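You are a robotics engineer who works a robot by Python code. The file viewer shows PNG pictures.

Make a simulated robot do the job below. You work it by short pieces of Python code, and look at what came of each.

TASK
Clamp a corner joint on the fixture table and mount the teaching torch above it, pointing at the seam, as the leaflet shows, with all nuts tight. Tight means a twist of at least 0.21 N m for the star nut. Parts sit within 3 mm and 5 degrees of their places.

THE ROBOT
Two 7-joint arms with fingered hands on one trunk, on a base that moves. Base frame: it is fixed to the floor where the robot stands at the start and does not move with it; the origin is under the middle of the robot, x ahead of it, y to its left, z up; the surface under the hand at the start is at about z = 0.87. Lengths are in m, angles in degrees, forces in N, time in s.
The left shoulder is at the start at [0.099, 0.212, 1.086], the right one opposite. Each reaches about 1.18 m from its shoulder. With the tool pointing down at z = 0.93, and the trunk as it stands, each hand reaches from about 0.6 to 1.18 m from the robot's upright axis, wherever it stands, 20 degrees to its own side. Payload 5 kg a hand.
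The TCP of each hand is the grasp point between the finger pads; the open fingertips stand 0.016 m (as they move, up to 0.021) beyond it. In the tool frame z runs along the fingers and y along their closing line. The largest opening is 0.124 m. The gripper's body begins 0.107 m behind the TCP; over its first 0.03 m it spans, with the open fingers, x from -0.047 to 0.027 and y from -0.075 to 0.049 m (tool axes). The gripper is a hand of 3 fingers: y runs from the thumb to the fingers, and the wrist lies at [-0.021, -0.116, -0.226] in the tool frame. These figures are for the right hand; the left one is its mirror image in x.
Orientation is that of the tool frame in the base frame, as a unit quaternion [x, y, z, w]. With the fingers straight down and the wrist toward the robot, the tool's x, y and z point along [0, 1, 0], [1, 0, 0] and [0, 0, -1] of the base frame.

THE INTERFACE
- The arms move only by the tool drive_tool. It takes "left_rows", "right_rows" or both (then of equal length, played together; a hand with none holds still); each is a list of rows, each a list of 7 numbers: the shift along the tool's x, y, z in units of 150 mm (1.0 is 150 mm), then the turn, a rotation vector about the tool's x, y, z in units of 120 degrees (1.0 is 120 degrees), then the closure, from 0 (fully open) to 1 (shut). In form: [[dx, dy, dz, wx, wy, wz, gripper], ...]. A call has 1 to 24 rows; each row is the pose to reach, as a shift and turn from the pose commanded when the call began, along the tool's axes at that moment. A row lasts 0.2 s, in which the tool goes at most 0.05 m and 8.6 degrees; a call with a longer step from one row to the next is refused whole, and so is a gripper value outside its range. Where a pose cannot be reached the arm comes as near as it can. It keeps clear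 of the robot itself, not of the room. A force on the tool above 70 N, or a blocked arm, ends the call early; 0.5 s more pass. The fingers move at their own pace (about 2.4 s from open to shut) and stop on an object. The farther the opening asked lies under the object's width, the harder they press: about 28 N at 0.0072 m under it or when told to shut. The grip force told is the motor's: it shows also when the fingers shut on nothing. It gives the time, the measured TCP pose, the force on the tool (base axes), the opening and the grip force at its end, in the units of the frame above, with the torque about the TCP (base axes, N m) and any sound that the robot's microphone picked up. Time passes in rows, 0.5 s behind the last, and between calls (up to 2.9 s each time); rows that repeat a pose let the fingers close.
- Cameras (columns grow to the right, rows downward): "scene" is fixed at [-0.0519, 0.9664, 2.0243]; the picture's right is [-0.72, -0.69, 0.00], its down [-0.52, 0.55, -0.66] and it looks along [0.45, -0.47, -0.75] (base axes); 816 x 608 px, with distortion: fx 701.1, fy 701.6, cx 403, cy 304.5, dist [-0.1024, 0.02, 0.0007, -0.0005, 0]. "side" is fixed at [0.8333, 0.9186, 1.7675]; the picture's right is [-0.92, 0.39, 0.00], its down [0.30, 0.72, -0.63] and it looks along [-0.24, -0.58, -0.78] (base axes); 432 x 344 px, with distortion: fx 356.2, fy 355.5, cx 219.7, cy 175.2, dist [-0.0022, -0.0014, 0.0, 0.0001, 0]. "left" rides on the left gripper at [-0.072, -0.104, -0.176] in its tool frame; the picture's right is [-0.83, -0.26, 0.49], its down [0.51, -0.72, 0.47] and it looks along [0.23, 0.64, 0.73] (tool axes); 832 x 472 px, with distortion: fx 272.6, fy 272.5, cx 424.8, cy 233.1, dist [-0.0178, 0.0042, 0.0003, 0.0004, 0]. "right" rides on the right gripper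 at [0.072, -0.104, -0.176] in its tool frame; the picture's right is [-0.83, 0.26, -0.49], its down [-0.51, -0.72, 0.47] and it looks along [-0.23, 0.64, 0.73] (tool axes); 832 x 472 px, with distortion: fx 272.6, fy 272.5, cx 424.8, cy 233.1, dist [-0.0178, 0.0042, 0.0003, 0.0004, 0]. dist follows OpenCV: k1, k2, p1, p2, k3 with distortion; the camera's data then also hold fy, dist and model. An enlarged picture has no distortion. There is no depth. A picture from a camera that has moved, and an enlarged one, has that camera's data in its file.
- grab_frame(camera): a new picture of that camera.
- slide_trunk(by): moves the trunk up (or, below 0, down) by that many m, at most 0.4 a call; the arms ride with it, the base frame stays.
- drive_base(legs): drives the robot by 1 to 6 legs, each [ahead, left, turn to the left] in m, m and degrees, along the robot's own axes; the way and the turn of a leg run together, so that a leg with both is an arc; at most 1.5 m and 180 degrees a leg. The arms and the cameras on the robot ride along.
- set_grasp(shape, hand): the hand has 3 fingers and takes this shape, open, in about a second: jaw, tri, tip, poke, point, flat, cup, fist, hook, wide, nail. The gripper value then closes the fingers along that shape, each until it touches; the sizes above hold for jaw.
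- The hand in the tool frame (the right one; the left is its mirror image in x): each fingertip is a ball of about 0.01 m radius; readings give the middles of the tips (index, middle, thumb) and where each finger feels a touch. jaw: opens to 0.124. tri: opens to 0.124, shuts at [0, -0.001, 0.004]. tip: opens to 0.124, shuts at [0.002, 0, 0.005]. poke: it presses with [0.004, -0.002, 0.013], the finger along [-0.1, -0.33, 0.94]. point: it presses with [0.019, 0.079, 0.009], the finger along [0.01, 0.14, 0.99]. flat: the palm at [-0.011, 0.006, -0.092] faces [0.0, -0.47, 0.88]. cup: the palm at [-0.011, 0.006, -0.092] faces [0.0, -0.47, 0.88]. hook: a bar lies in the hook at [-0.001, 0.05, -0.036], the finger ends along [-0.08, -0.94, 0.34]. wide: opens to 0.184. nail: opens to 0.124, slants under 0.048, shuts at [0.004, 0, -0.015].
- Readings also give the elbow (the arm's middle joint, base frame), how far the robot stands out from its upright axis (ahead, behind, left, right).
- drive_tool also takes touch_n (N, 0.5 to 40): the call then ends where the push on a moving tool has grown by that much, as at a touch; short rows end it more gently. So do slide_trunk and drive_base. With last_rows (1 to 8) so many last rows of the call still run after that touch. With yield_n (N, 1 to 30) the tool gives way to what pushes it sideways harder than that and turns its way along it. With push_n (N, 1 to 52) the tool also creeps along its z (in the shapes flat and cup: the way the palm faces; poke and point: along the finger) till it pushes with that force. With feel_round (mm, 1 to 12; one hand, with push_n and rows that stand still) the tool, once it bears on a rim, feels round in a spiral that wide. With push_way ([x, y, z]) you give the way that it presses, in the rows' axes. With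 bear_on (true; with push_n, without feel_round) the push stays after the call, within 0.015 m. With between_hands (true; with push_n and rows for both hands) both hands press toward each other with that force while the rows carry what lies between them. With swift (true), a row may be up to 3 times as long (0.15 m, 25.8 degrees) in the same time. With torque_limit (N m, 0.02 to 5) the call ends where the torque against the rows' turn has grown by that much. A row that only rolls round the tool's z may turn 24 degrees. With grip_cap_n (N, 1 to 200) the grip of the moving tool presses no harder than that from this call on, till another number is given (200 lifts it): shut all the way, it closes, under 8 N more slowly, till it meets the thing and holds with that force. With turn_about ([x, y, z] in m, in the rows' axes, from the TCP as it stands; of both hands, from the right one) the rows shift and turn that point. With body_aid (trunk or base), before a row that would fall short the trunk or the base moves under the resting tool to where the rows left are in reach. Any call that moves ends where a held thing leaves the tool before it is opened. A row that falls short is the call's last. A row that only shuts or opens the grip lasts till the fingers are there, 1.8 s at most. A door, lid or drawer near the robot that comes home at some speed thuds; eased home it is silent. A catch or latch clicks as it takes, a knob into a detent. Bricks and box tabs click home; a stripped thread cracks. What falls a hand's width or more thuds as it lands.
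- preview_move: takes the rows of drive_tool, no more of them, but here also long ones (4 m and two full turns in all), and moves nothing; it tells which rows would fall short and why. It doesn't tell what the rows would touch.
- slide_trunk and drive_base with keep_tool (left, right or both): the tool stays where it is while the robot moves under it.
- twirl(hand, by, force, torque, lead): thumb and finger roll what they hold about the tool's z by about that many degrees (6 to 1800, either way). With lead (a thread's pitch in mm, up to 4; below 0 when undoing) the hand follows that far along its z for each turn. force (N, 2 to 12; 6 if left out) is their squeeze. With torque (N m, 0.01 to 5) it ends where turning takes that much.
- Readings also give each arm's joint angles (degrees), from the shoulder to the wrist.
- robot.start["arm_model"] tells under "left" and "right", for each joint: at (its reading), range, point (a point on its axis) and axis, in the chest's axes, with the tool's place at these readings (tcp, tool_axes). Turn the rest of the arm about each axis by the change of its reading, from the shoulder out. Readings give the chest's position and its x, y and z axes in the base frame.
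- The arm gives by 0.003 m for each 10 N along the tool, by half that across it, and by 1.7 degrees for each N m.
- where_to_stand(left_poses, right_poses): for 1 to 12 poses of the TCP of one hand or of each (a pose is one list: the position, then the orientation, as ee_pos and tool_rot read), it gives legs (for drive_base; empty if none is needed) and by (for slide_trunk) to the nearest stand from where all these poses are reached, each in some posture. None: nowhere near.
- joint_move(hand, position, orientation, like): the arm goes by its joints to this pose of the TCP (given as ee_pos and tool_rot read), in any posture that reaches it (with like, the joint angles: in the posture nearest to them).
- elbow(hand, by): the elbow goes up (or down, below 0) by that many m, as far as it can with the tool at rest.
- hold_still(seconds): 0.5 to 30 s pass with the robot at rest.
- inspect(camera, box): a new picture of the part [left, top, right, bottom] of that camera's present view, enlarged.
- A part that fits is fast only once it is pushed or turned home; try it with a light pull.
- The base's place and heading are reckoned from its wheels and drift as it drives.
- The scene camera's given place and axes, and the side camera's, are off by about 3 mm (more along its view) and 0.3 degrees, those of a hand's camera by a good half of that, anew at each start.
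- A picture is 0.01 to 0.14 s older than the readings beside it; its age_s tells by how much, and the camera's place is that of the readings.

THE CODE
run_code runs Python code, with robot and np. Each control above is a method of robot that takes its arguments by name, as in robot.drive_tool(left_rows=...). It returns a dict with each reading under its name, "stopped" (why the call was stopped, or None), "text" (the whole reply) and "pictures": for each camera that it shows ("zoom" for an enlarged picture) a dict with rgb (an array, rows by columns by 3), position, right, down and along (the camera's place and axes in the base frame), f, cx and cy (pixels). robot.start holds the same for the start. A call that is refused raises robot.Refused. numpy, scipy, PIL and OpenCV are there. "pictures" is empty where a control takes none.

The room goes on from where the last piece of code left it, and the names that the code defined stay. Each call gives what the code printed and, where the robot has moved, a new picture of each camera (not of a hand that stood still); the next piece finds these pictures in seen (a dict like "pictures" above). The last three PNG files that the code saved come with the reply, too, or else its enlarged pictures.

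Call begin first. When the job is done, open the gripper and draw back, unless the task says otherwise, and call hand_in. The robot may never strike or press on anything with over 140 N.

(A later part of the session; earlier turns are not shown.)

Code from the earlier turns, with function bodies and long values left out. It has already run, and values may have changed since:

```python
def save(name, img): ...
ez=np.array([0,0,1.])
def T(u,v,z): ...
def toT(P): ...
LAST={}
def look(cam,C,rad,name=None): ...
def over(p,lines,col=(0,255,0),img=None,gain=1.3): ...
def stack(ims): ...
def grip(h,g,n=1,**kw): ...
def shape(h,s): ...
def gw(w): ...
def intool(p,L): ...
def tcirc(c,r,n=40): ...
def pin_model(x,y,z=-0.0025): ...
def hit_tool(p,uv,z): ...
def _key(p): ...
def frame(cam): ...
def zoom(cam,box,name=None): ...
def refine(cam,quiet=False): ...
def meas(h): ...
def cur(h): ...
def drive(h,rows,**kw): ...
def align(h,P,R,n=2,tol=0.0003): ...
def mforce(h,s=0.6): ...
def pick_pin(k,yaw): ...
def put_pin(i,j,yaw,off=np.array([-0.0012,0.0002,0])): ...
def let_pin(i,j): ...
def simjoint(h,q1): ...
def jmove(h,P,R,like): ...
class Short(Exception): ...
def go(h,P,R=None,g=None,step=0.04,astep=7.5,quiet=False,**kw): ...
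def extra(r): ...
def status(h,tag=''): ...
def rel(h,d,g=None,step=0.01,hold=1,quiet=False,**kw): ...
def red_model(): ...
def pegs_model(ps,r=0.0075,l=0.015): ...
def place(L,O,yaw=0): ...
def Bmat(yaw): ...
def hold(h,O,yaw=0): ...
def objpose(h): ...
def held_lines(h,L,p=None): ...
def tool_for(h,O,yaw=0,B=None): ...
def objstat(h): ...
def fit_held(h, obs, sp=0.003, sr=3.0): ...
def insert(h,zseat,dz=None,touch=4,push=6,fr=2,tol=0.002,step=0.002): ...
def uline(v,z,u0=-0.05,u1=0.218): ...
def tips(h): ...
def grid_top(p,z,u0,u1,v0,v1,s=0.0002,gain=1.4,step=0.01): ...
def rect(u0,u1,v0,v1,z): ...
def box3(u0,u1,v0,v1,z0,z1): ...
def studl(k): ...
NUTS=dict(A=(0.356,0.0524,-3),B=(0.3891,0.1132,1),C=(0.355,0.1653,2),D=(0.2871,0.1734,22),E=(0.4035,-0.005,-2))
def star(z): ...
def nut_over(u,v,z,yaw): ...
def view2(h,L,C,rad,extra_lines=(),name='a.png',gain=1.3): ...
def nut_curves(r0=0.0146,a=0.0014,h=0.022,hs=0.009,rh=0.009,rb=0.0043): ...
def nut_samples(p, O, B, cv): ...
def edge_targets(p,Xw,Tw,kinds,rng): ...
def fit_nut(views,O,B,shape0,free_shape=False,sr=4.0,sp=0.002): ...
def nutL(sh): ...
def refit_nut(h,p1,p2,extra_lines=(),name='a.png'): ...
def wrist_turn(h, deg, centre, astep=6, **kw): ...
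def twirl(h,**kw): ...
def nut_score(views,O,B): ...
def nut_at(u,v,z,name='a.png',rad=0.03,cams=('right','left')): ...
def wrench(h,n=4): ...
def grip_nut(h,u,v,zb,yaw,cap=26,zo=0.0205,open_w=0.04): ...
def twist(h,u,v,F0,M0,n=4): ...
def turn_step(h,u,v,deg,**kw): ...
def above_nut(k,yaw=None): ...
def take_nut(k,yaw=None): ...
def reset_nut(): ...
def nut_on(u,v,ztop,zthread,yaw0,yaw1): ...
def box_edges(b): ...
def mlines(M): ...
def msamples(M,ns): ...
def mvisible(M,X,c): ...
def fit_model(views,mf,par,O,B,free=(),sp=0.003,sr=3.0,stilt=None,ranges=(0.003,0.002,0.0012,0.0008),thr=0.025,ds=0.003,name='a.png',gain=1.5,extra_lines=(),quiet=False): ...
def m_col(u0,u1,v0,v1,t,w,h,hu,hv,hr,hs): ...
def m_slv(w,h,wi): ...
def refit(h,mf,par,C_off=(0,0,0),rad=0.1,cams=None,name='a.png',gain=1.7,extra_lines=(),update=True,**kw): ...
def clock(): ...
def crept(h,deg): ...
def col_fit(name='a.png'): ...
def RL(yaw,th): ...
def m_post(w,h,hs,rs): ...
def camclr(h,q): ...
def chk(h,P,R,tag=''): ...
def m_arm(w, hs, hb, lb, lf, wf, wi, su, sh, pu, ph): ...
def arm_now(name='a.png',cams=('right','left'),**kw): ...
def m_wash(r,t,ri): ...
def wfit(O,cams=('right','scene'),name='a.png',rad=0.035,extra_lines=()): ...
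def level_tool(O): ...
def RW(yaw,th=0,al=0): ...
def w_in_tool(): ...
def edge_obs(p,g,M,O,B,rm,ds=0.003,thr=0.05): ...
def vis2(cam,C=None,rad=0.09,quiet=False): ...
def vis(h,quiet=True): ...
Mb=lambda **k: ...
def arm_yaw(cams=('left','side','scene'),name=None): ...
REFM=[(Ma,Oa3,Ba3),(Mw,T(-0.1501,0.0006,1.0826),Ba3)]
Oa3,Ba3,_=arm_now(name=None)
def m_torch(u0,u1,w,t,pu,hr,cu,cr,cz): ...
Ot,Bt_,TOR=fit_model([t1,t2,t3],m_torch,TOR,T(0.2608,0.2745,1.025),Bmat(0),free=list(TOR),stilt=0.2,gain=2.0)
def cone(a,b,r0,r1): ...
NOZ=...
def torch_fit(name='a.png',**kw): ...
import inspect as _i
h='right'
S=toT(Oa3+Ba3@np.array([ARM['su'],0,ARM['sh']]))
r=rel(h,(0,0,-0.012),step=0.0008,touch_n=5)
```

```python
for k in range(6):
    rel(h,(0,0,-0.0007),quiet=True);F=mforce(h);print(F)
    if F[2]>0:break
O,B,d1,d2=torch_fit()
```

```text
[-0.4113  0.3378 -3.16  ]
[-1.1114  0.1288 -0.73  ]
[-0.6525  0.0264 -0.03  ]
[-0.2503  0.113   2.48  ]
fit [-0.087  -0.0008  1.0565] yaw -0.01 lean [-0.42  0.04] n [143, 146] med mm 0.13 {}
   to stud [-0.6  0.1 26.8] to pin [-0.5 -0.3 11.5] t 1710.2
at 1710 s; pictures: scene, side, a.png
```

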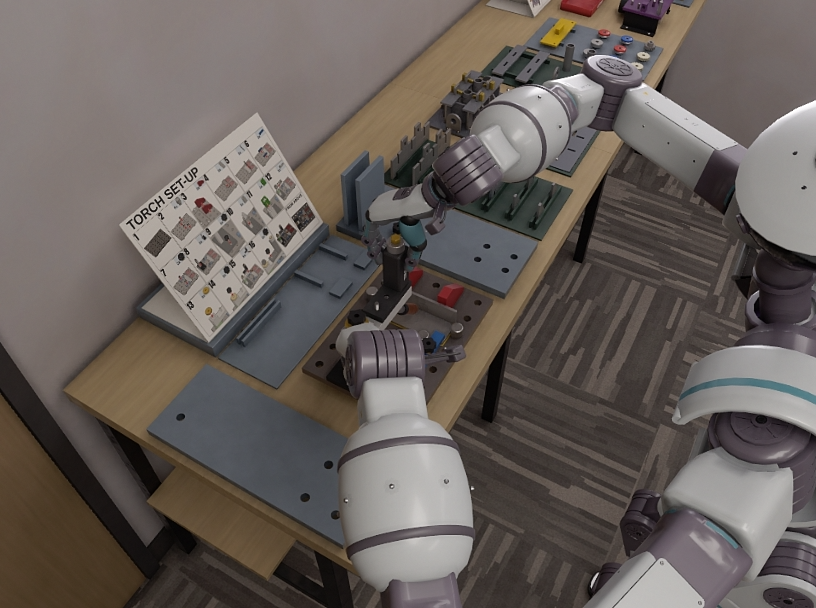

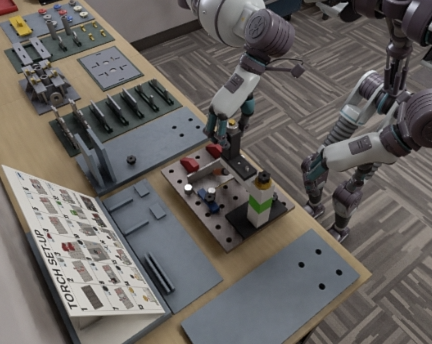

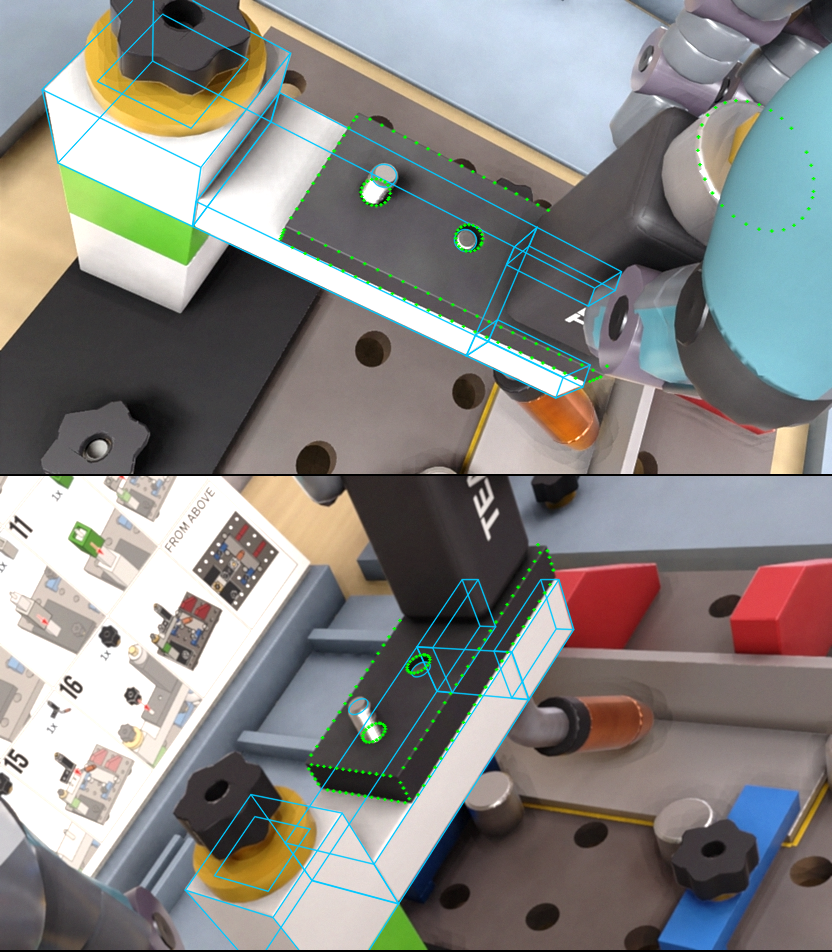

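```python
rel(h,(0,0,0.0005),quiet=True)
grip(h,gw(0.040),2);print(mforce(h),LAST['r'].get('right_touch'))
grip(h,gw(0.060),2);print(mforce(h),LAST['r'].get('right_touch'));status(h)
O,B,d1,d2=torch_fit(update=False)
r=rel(h,(0,0,0.09),step=0.005,touch_n=3)
```

```text
[-0.0784  0.184  -0.18  ] None
[-0.0973  0.0651 -0.01  ] None
 right T [-0.0192  0.0013  1.137 ] yaw -0.4 tilt [-0.5  0.1] F [-0.6 -0.3  0.3] M [-0.   -0.01 -0.02] w 0.0570 gf 0.0 
fit [-0.0875 -0.0005  1.0568] yaw 0.01 lean [-0.03  0.28] n [142, 146] med mm 0.13 {}
   to stud [-0.1 -0.2 26.5] to pin [-0.  -0.7 11.4] t 1715.3
 right T [-0.0193  0.0014  1.2262] yaw -0.4 tilt [-0.5  0. ] F [-1.4 -0.1 -0.3] M [ 0.01 -0.    0.  ] w 0.0570 gf 0.0
at 1720 s; pictures: scene, right, side, a.png
```

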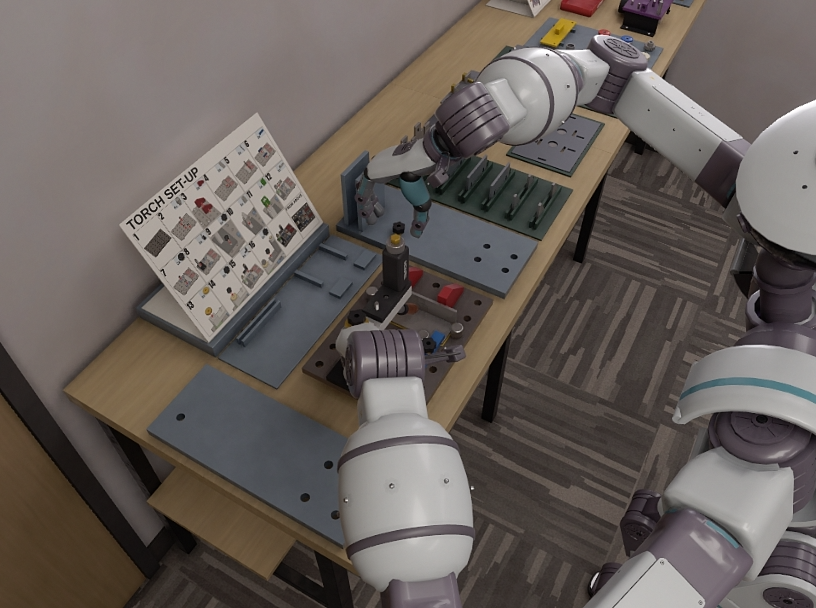

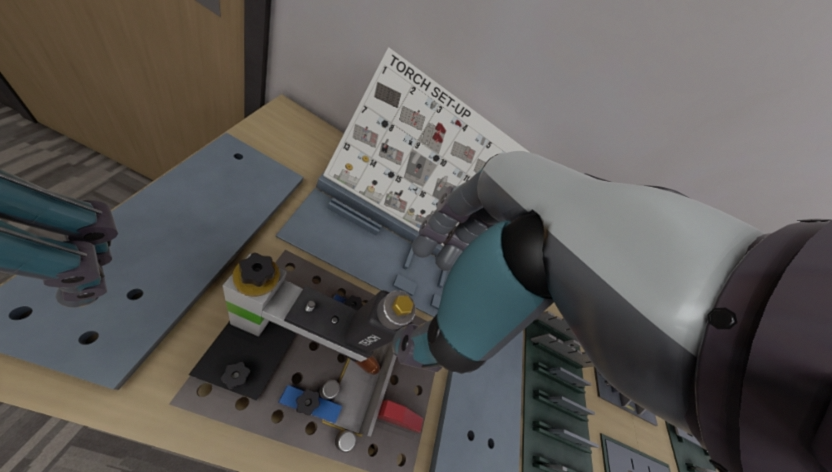

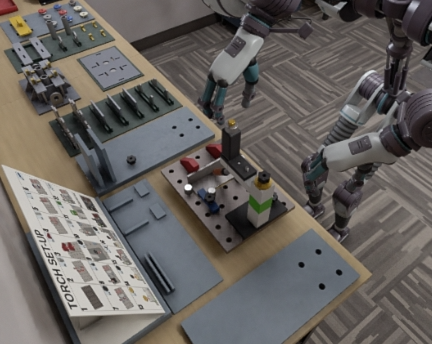

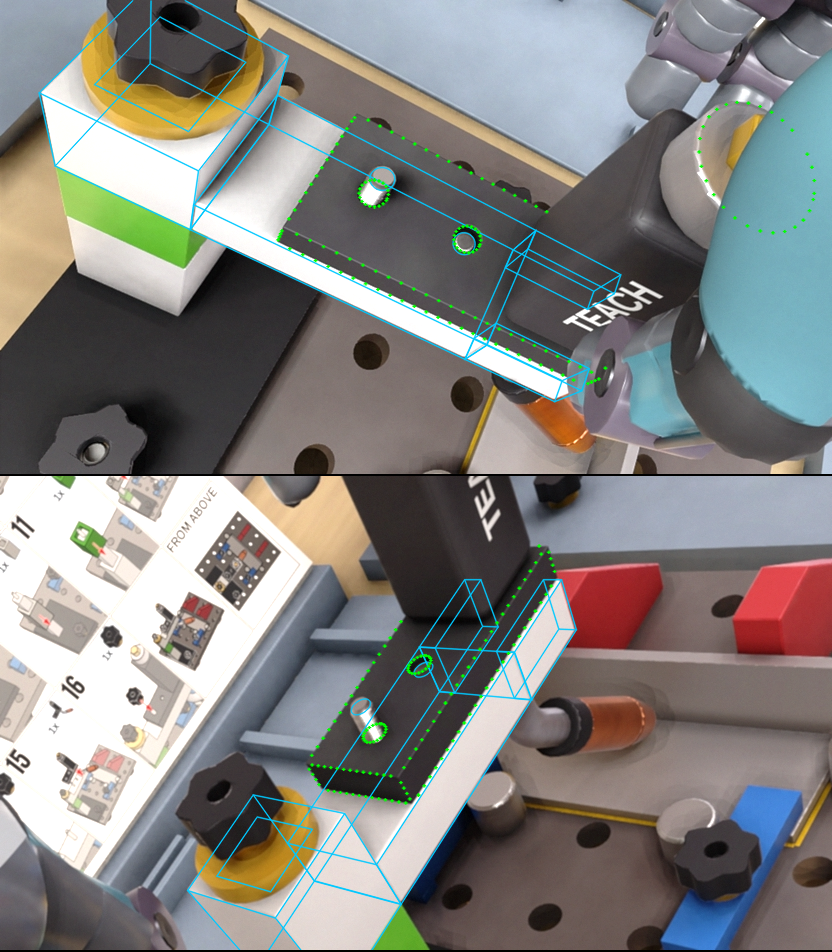

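```python
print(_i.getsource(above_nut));print(NUTS)
Ot,Bt_=T(-0.0875,-0.0005,1.0566),Bmat(0)
def torch_now(cams=('right','left'),name='a.png',**kw):
    for c in cams:
        if c in('left','right'):vis(c)
    C=Ot+Bt_@np.array([0.03,0,0.02])
    return fit_model([look(c,C,0.085) for c in cams],m_torch,TOR,Ot,Bt_,gain=1.8,name=name,**kw)
O1,B1,_=torch_now()
print(NOZ if np.size(NOZ)<30 else [np.round(np.mean(n,0),4) for n in NOZ])
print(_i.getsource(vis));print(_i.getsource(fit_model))
```

```text
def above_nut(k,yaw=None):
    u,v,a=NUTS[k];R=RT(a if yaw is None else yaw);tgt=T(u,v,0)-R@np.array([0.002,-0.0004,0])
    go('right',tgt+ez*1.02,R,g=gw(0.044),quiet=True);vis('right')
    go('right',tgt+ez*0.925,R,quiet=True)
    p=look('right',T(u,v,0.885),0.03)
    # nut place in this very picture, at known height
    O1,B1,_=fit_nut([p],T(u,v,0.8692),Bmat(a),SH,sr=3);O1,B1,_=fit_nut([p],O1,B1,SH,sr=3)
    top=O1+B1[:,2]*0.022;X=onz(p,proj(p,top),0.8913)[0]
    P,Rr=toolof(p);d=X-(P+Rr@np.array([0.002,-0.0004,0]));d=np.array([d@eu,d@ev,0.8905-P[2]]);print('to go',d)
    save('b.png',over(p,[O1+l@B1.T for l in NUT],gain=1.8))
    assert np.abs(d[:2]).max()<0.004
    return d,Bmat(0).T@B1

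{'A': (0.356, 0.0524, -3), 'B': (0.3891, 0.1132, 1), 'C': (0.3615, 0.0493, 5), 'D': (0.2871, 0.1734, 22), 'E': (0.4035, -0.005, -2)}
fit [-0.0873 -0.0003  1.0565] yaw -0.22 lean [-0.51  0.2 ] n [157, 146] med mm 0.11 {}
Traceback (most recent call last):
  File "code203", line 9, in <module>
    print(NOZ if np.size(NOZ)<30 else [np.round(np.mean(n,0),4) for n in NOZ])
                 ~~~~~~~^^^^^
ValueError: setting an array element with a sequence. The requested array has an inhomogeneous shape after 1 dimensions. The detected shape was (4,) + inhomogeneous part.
at 1720 s; pictures: a.png
```

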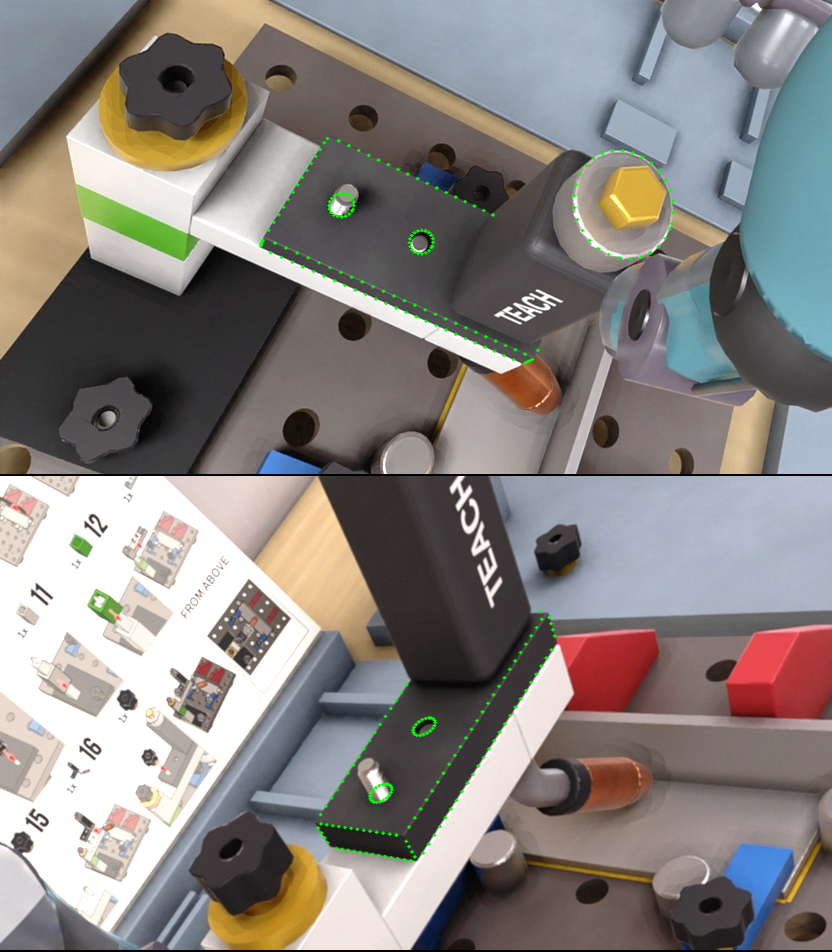

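```python
Ot,Bt_=O1.copy(),Bmat(-0.1)
go(h,T(0.0,0.0,1.25),0,quiet=True)
go(h,T(0.16,0.02,1.22),20,quiet=True)
shape('tip',h) if list(_i.signature(shape).parameters)[0]!='h' else shape(h,'tip')
grip(h,gw(0.044),2)
go(h,T(0.27,0.12,1.10),82)
vis('right')
print(nut_at(0.2871,0.1734,0.8692,cams=('right',),rad=0.05))
```

```text
right T [0.27   0.1197 1.1002] yaw 82.0 tilt [-0.1  0. ] F [ 0.4  0.4 -1.2] M [-0.01  0.02 -0.01] w 0.0427 gf 0.1 
nut at [0.2873 0.1726 0.8733] yaw 21.9 lean [ 0.7 -1.2] score 0.22
(array([0.2873, 0.1726, 0.8733]), np.float64(21.908873912785204))
at 1728 s; pictures: scene, right, side, a.png
```

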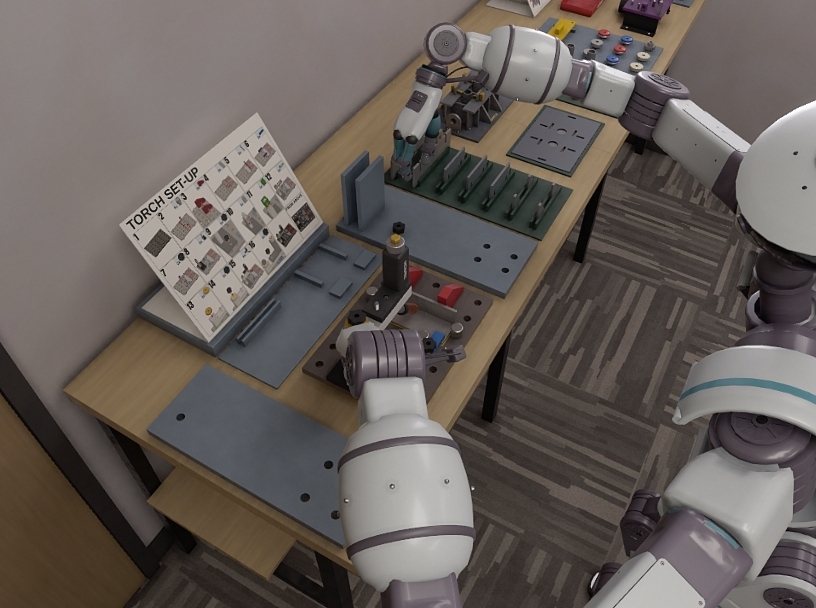

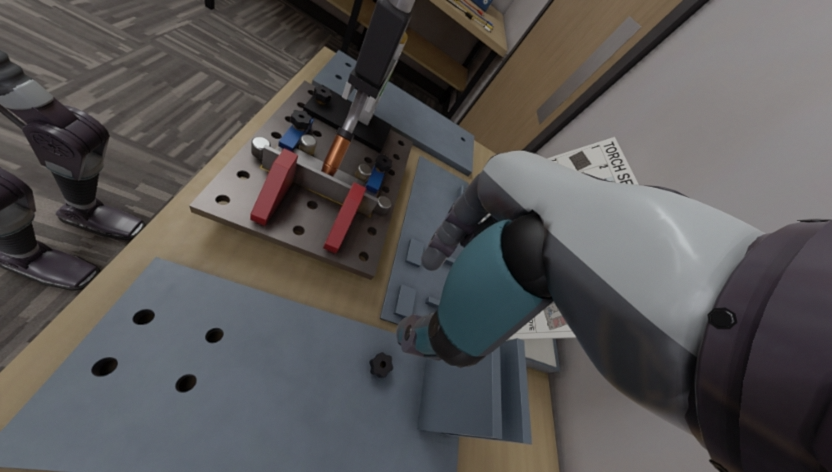

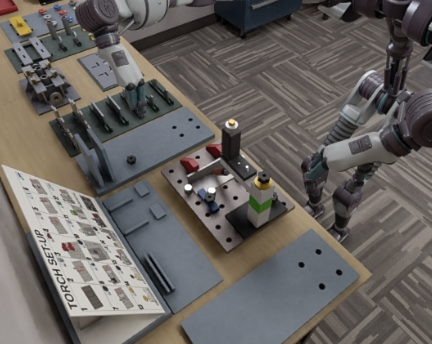

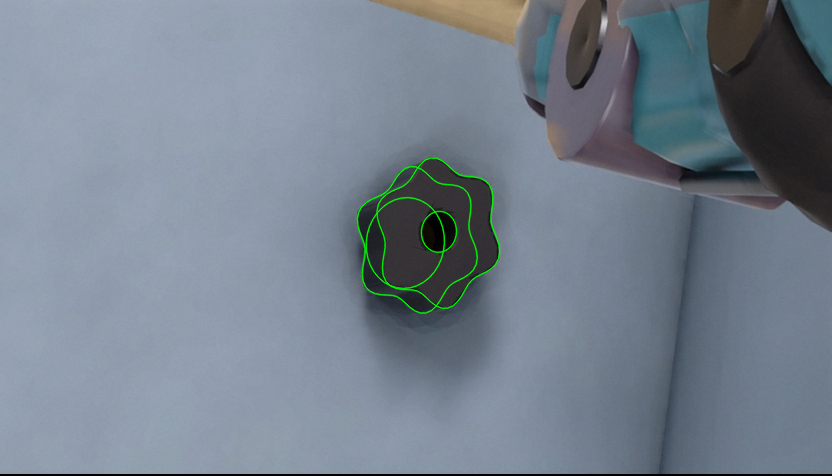

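```python
take_nut('D',82)
status(h)
p=look('right',objpose(h)[0]+ez*0.01,0.04,'a.png')
```

```text
nut fit: n 92 median res mm 0.05
nut fit: n 92 median res mm 0.05
to go [-0.0014 -0.0008 -0.0328]
 right T [0.2857 0.1748 0.8918] yaw 82.0 tilt [0.2 0.1] F [1.2 0.4 0.3] M [-0.01 -0.02  0.  ] w 0.0249 gf 11.9 
[[0.0015, 0.0241, 0.005], [-0.0128, -0.005, -0.0676], [0.0002, -0.0196, 0.0033]] [[0.0017, 0.017, 0.0047], None, [-0.0007, -0.0133, 0.005]]
 right T [0.2861 0.1751 1.0236] yaw 82.0 tilt [0.3 0.2] F [-0.5  0.9  0.3] M [-0.   -0.01  0.  ] w 0.0244 gf 11.4
at 1738 s; pictures: scene, right, side, b.png, a.png
```

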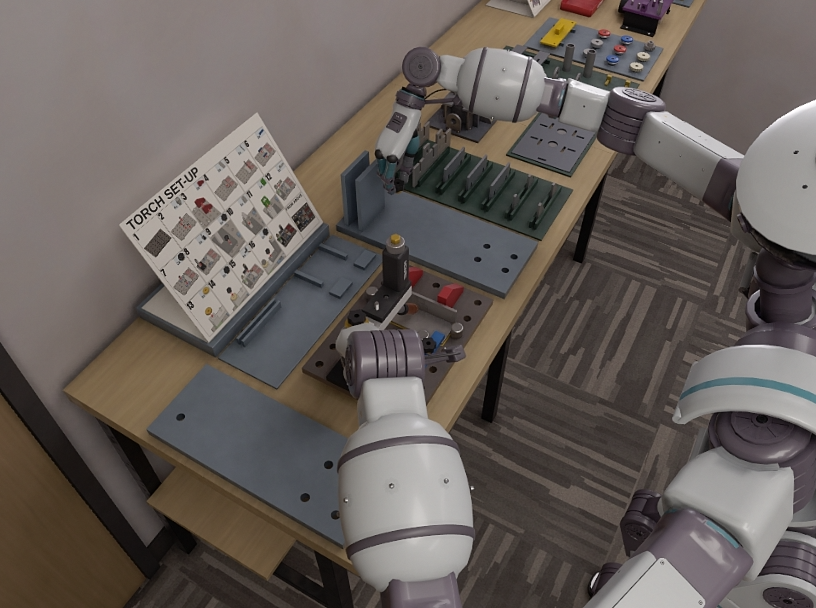

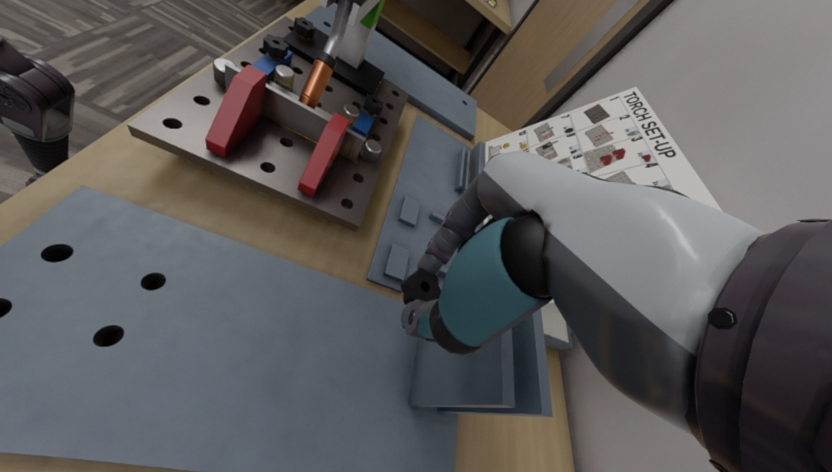

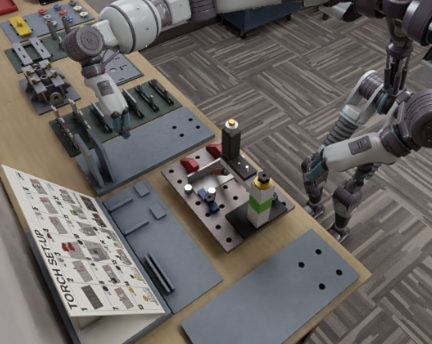

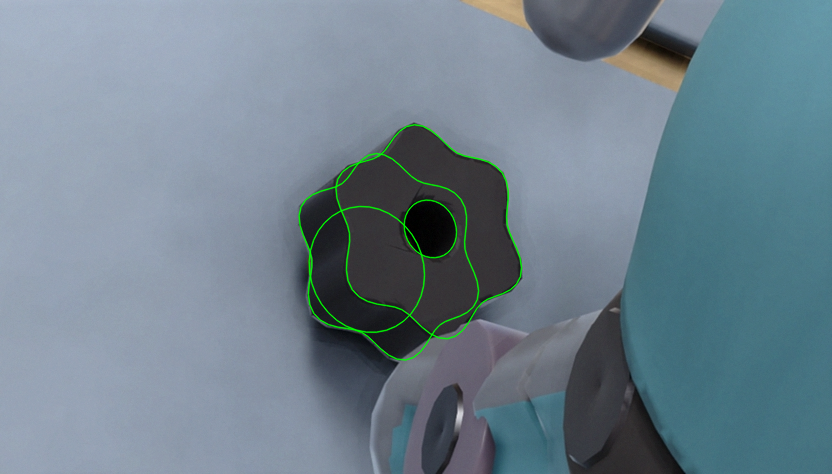

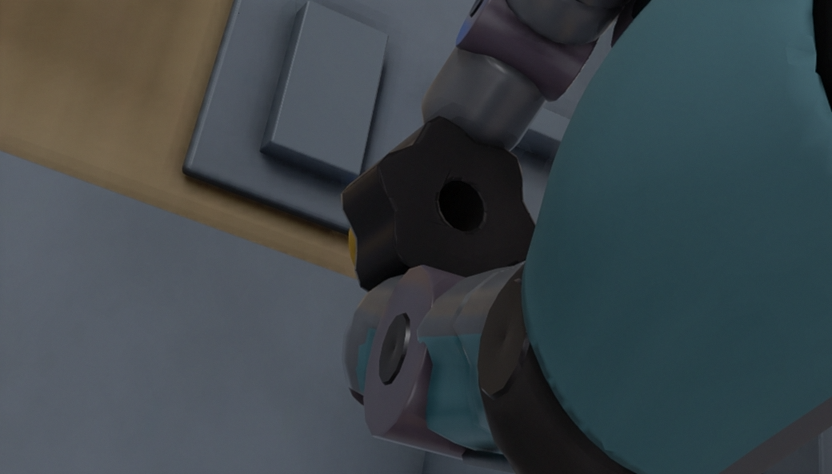

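```python
go(h,T(0.25,0.10,1.15),60,step=0.025,quiet=True)
go(h,T(0.12,0.0,1.25),12,step=0.025,quiet=True)
P,R=nut_over(S[0],S[1],1.225,12);go(h,P,R,step=0.025,quiet=True);vis('right');status(h)
P,R=nut_over(S[0],S[1],1.16,12);go(h,P,R,step=0.006,touch_n=3);vis('right');objstat(h)
p1=look('side',T(-0.05,0,1.17),0.15);p2=look('left',T(-0.06,0,1.16),0.1)
save('a.png',stack([over(p1,[],gain=1.3),over(p2,[],gain=1.5)]))
```

```text
right T [-0.0851  0.0005  1.2444] yaw 12.0 tilt [0.2 0.1] F [-0.  -0.1 -0.1] M [-0.01 -0.03 -0.01] w 0.0261 gf 11.9 
 right T [-0.085   0.0001  1.1811] yaw 12.0 tilt [ 0.2 -0.1] F [-0.6  0.1 -1. ] M [-0.    0.03 -0.01] w 0.0268 gf 12.0 
  obj [-0.0884 -0.0009  1.1597] yaw 15.01 up leans (u,v) [-0.06 -0.2 ]
at 1749 s; pictures: scene, right, side, a.png
```

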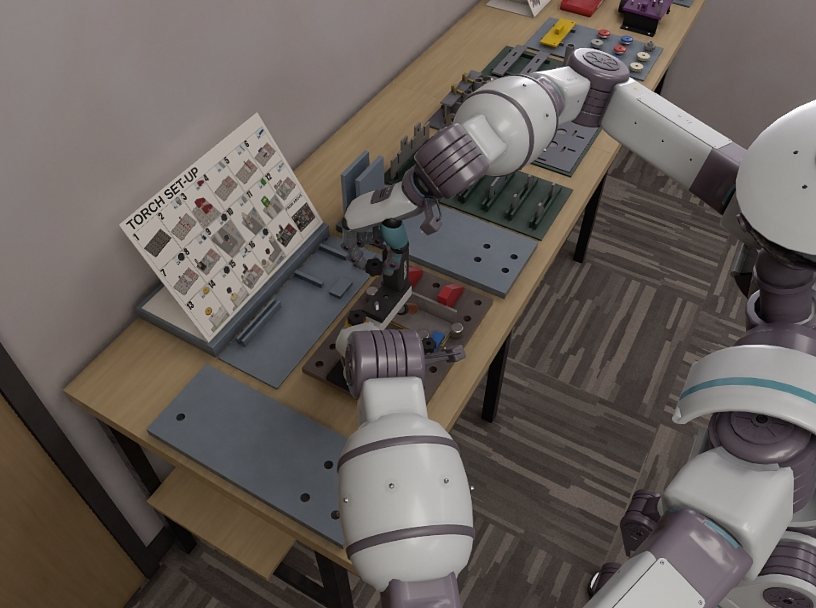

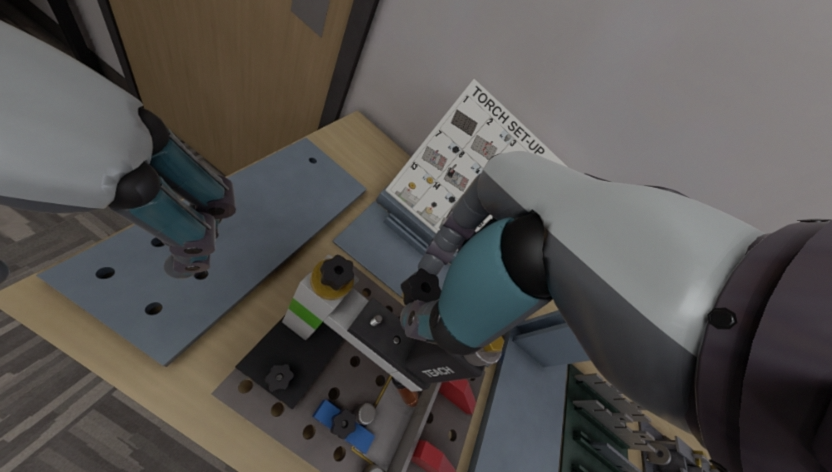

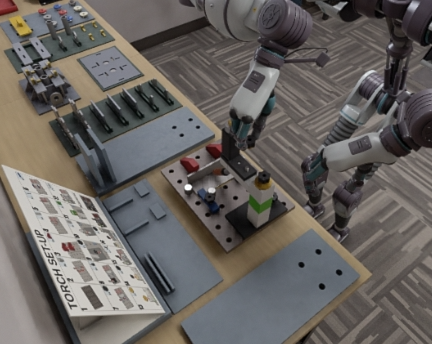

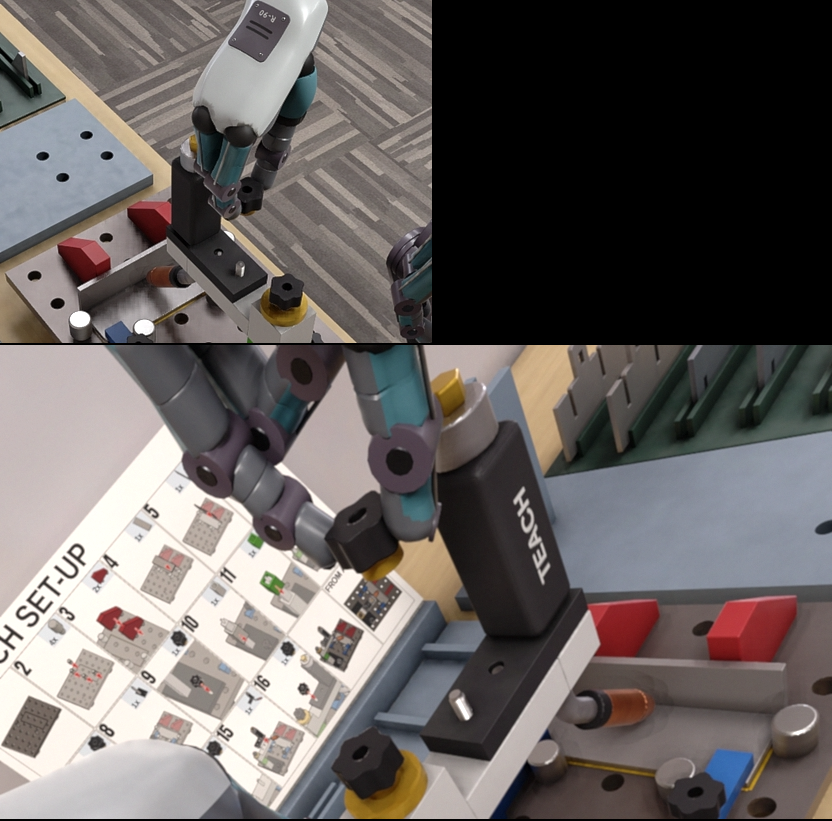

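```python
P,R=nut_over(S[0],S[1],1.098,12);go(h,P,R,step=0.005,touch_n=2.5);vis('right');vis('left');objstat(h)
C=objpose(h)[0]+ez*0.004
stud=[np.array([T(S[0]+0.004*np.cos(a),S[1]+0.004*np.sin(a),S[2]) for a in np.linspace(0,2*np.pi,25)])]
refit_nut(h,look('right',C,0.035),look('left',C,0.035),stud)
```

```text
right T [-0.0851  0.0002  1.1188] yaw 12.0 tilt [ 0.1 -0.2] F [ 0.  0. -1.] M [-0.01  0.    0.02] w 0.0268 gf 12.5 
  obj [-0.0875 -0.0011  1.0978] yaw 15.01 up leans (u,v) [0.05 0.58]
nut fit: n 193 median res mm 0.14
nut fit: n 194 median res mm 0.13
  obj [-0.0868 -0.0001  1.0978] yaw 14.44 up leans (u,v) [0.56 1.28]
  in tool [0.0019 0.0005 0.021 ]
at 1752 s; pictures: scene, right, side, a.png
```

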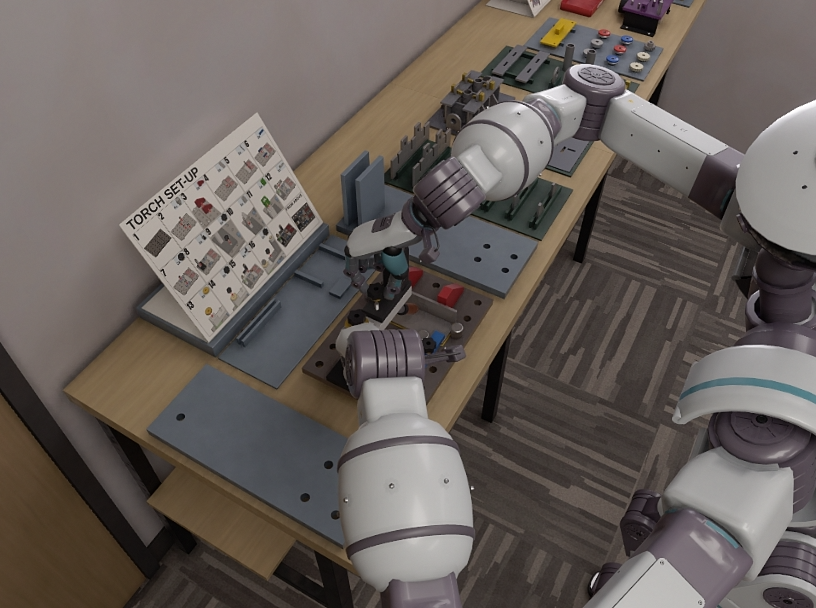

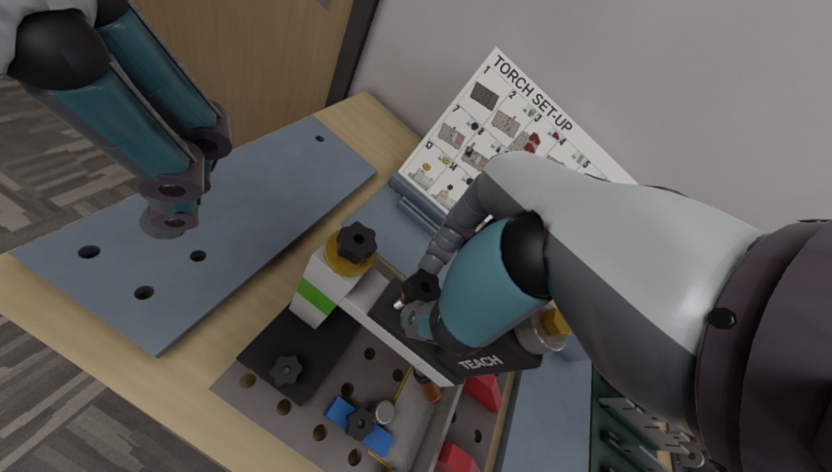

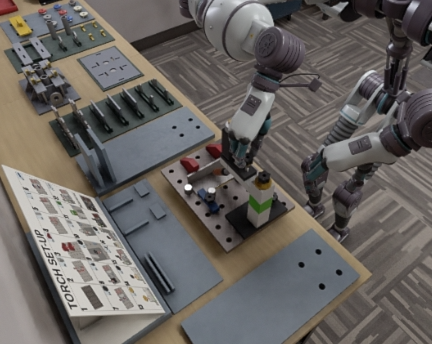

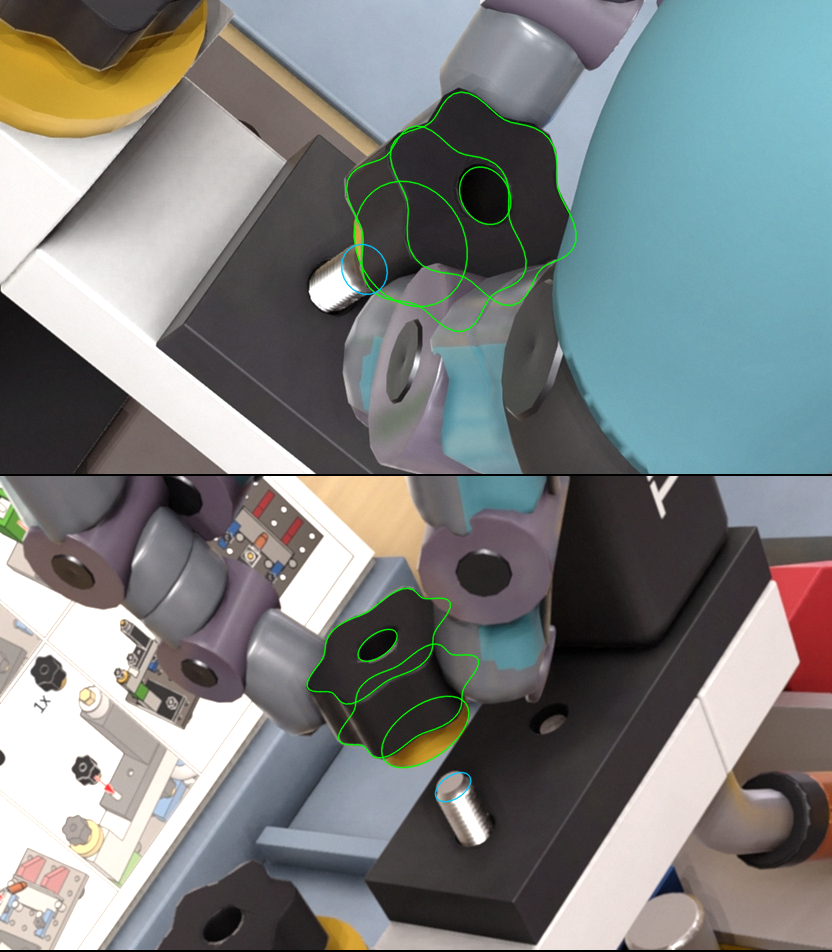

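```python
P,R=nut_over(S[0],S[1],1.0875,18);go(h,P,R,step=0.003,astep=2,touch_n=2.5,quiet=True);align(h,P,R);vis('right');objstat(h)
C=objpose(h)[0]+ez*0.004
refit_nut(h,look('right',C,0.035),look('left',C,0.035),stud)
print(S)
```

```text
aligned right T [-0.0874 -0.0008  1.1087] yaw 17.8 tilt [0.8 0.8] F [-0.7 -0.6 -0.2] M [-0.04 -0.    0.02] w 0.0268 gf 12.4 
  obj [-0.0891 -0.0006  1.0876] yaw 20.28 up leans (u,v) [-0.21 -0.13]
nut fit: n 201 median res mm 0.07
nut fit: n 201 median res mm 0.07
  obj [-0.0899 -0.001   1.0887] yaw 20.94 up leans (u,v) [ 0.63 -0.45]
  in tool [0.0029 0.0004 0.0198]
[-0.0876 -0.0007  1.0833]
at 1754 s; pictures: scene, right, side, a.png
```

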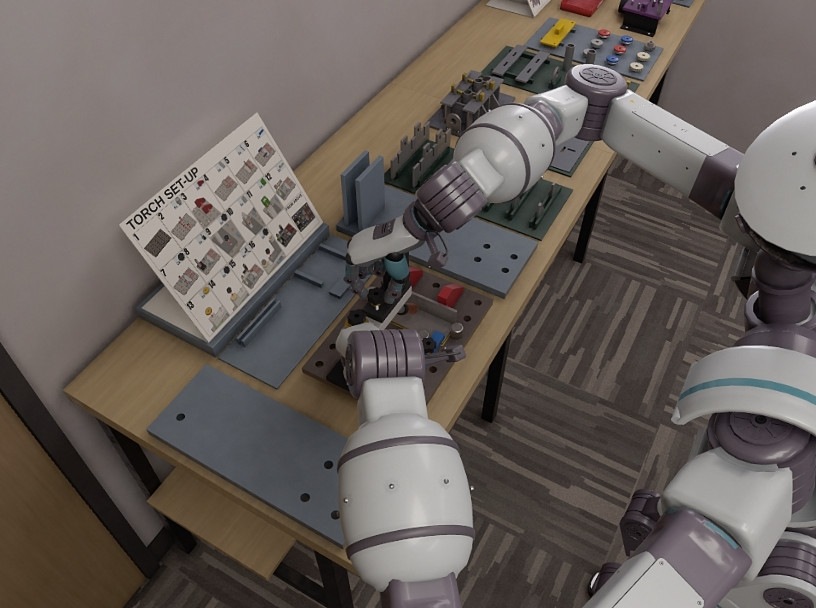

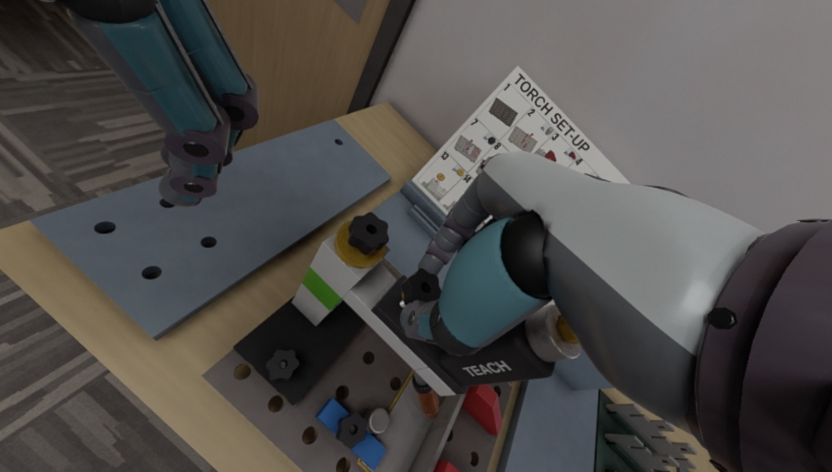

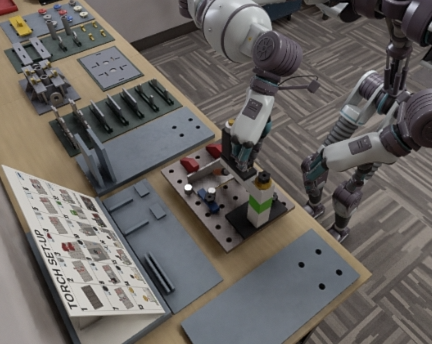

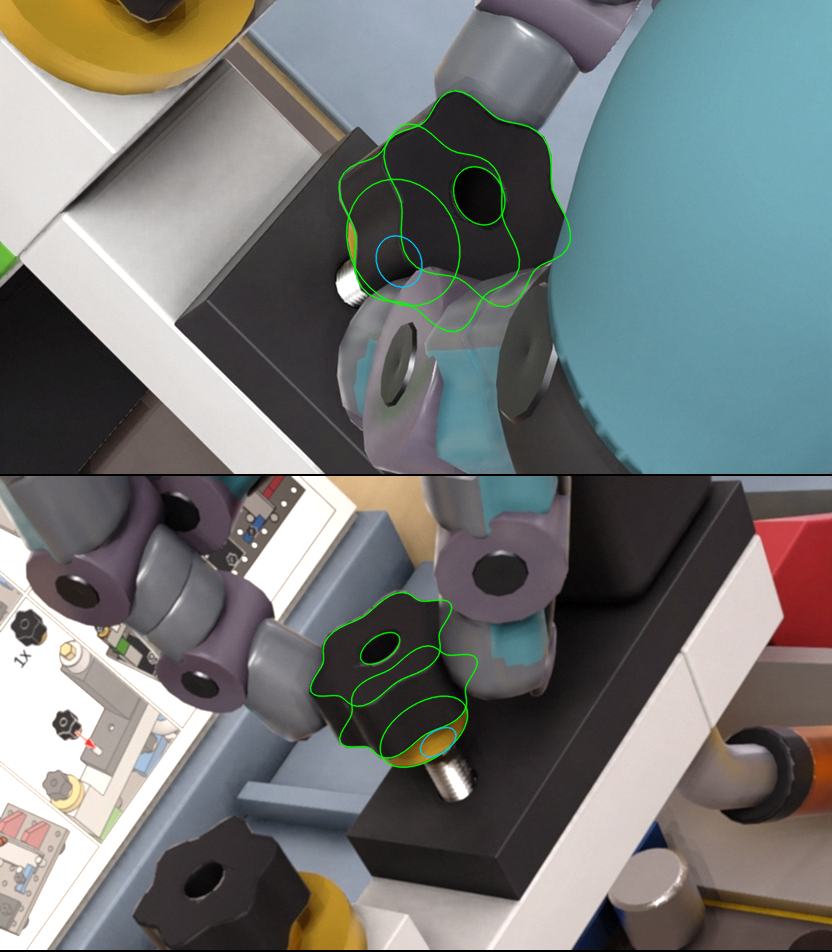

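```python
print(len(REFM),[(type(m[0]),toT(m[1])) for m in REFM])
```

```text
2 [(<class 'dict'>, array([-0.1502,  0.0005,  1.0326])), (<class 'dict'>, array([-0.1501,  0.0006,  1.0826]))]
at 1754 s; pictures: none, as the robot has not moved
```

```python
Mt=m_torch(**TOR)
REFM=[(REFM[0][0],Oa3,Ba3),REFM[1],(Mt,T(-0.0874,-0.0004,1.0565),Bmat(-0.1))]
def refl():
    return [O+np.array(l)@B.T for M,O,B in REFM for l in mlines(M)]
for c in('right','left'):vis2(c)
p1=look('right',T(-0.1,0,1.07),0.08);p2=look('left',T(-0.1,0,1.07),0.08)
save('b.png',stack([over(p,refl(),(0,200,255),gain=1.6) for p in(p1,p2)]))
C=objpose(h)[0]+ez*0.004
refit_nut(h,look('right',C,0.035),look('left',C,0.035),stud)
```

```text
vis2 right n 444 med 0.19 d [ 0.5  2.7 -1.2] [-0.65 -0.21 -0.25]
vis2 left n 471 med 0.12 d [ 3.2  1.1 -0.4] [-0.13  0.39 -0.06]
nut fit: n 201 median res mm 0.07
nut fit: n 201 median res mm 0.07
  obj [-0.0891 -0.0011  1.0876] yaw 20.89 up leans (u,v) [ 0.59 -0.99]
  in tool [0.0023 0.001  0.0209]
at 1754 s; pictures: b.png, a.png
```

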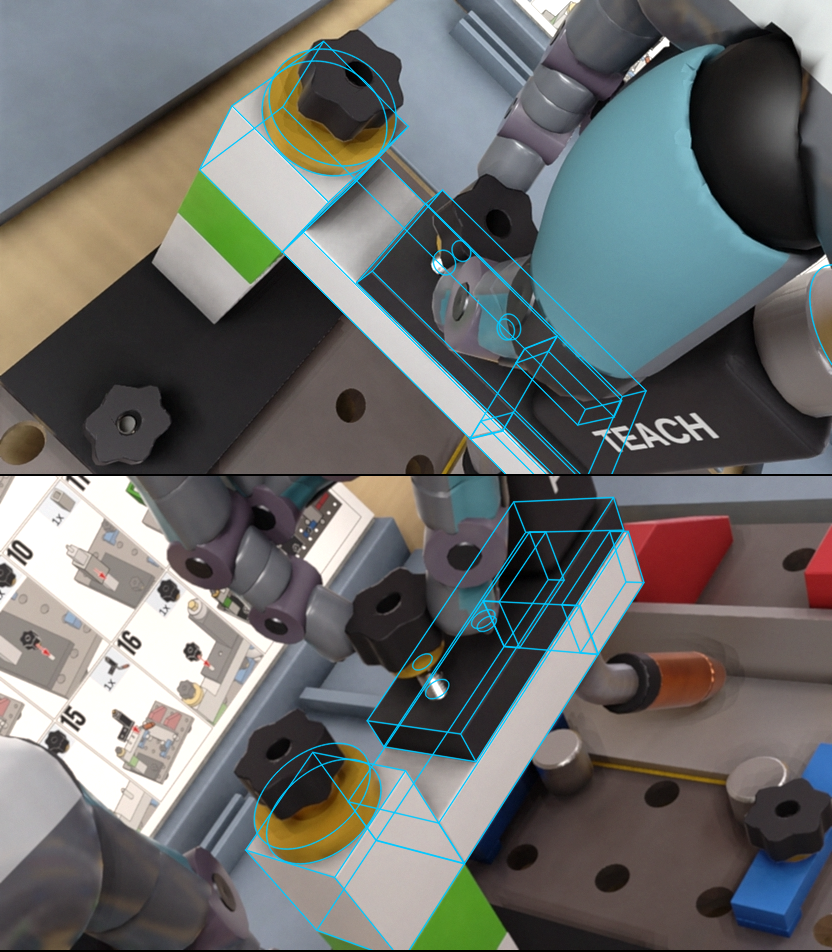

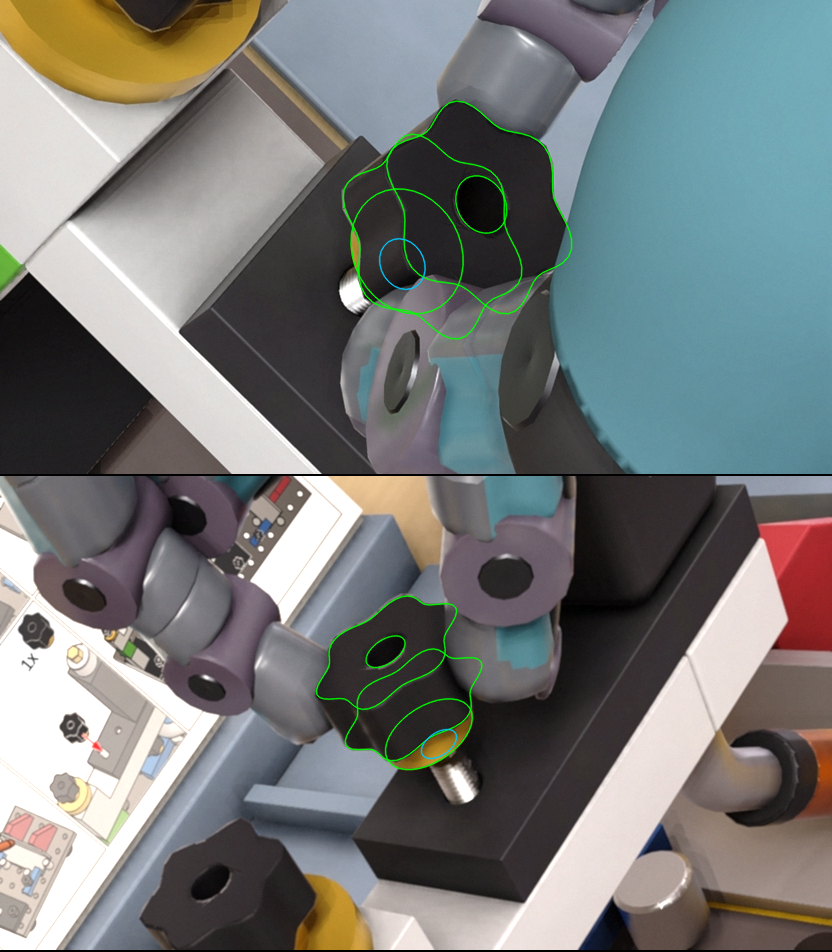

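```python
USE2={'right','left'}
P,R=tool_for(h,T(S[0],S[1],1.0865),20.9);go(h,P,R,step=0.001,astep=0.5,touch_n=2.5,quiet=True)
vis('right');vis('left')
C=objpose(h)[0]+ez*0.004
refit_nut(h,look('right',C,0.035),look('left',C,0.035),stud)
```

```text
nut fit: n 204 median res mm 0.09
nut fit: n 204 median res mm 0.09
  obj [-0.0864 -0.0001  1.0861] yaw 20.91 up leans (u,v) [ 0.03 -0.01]
  in tool [0.0019 0.0018 0.0223]
at 1755 s; pictures: scene, side, a.png
```

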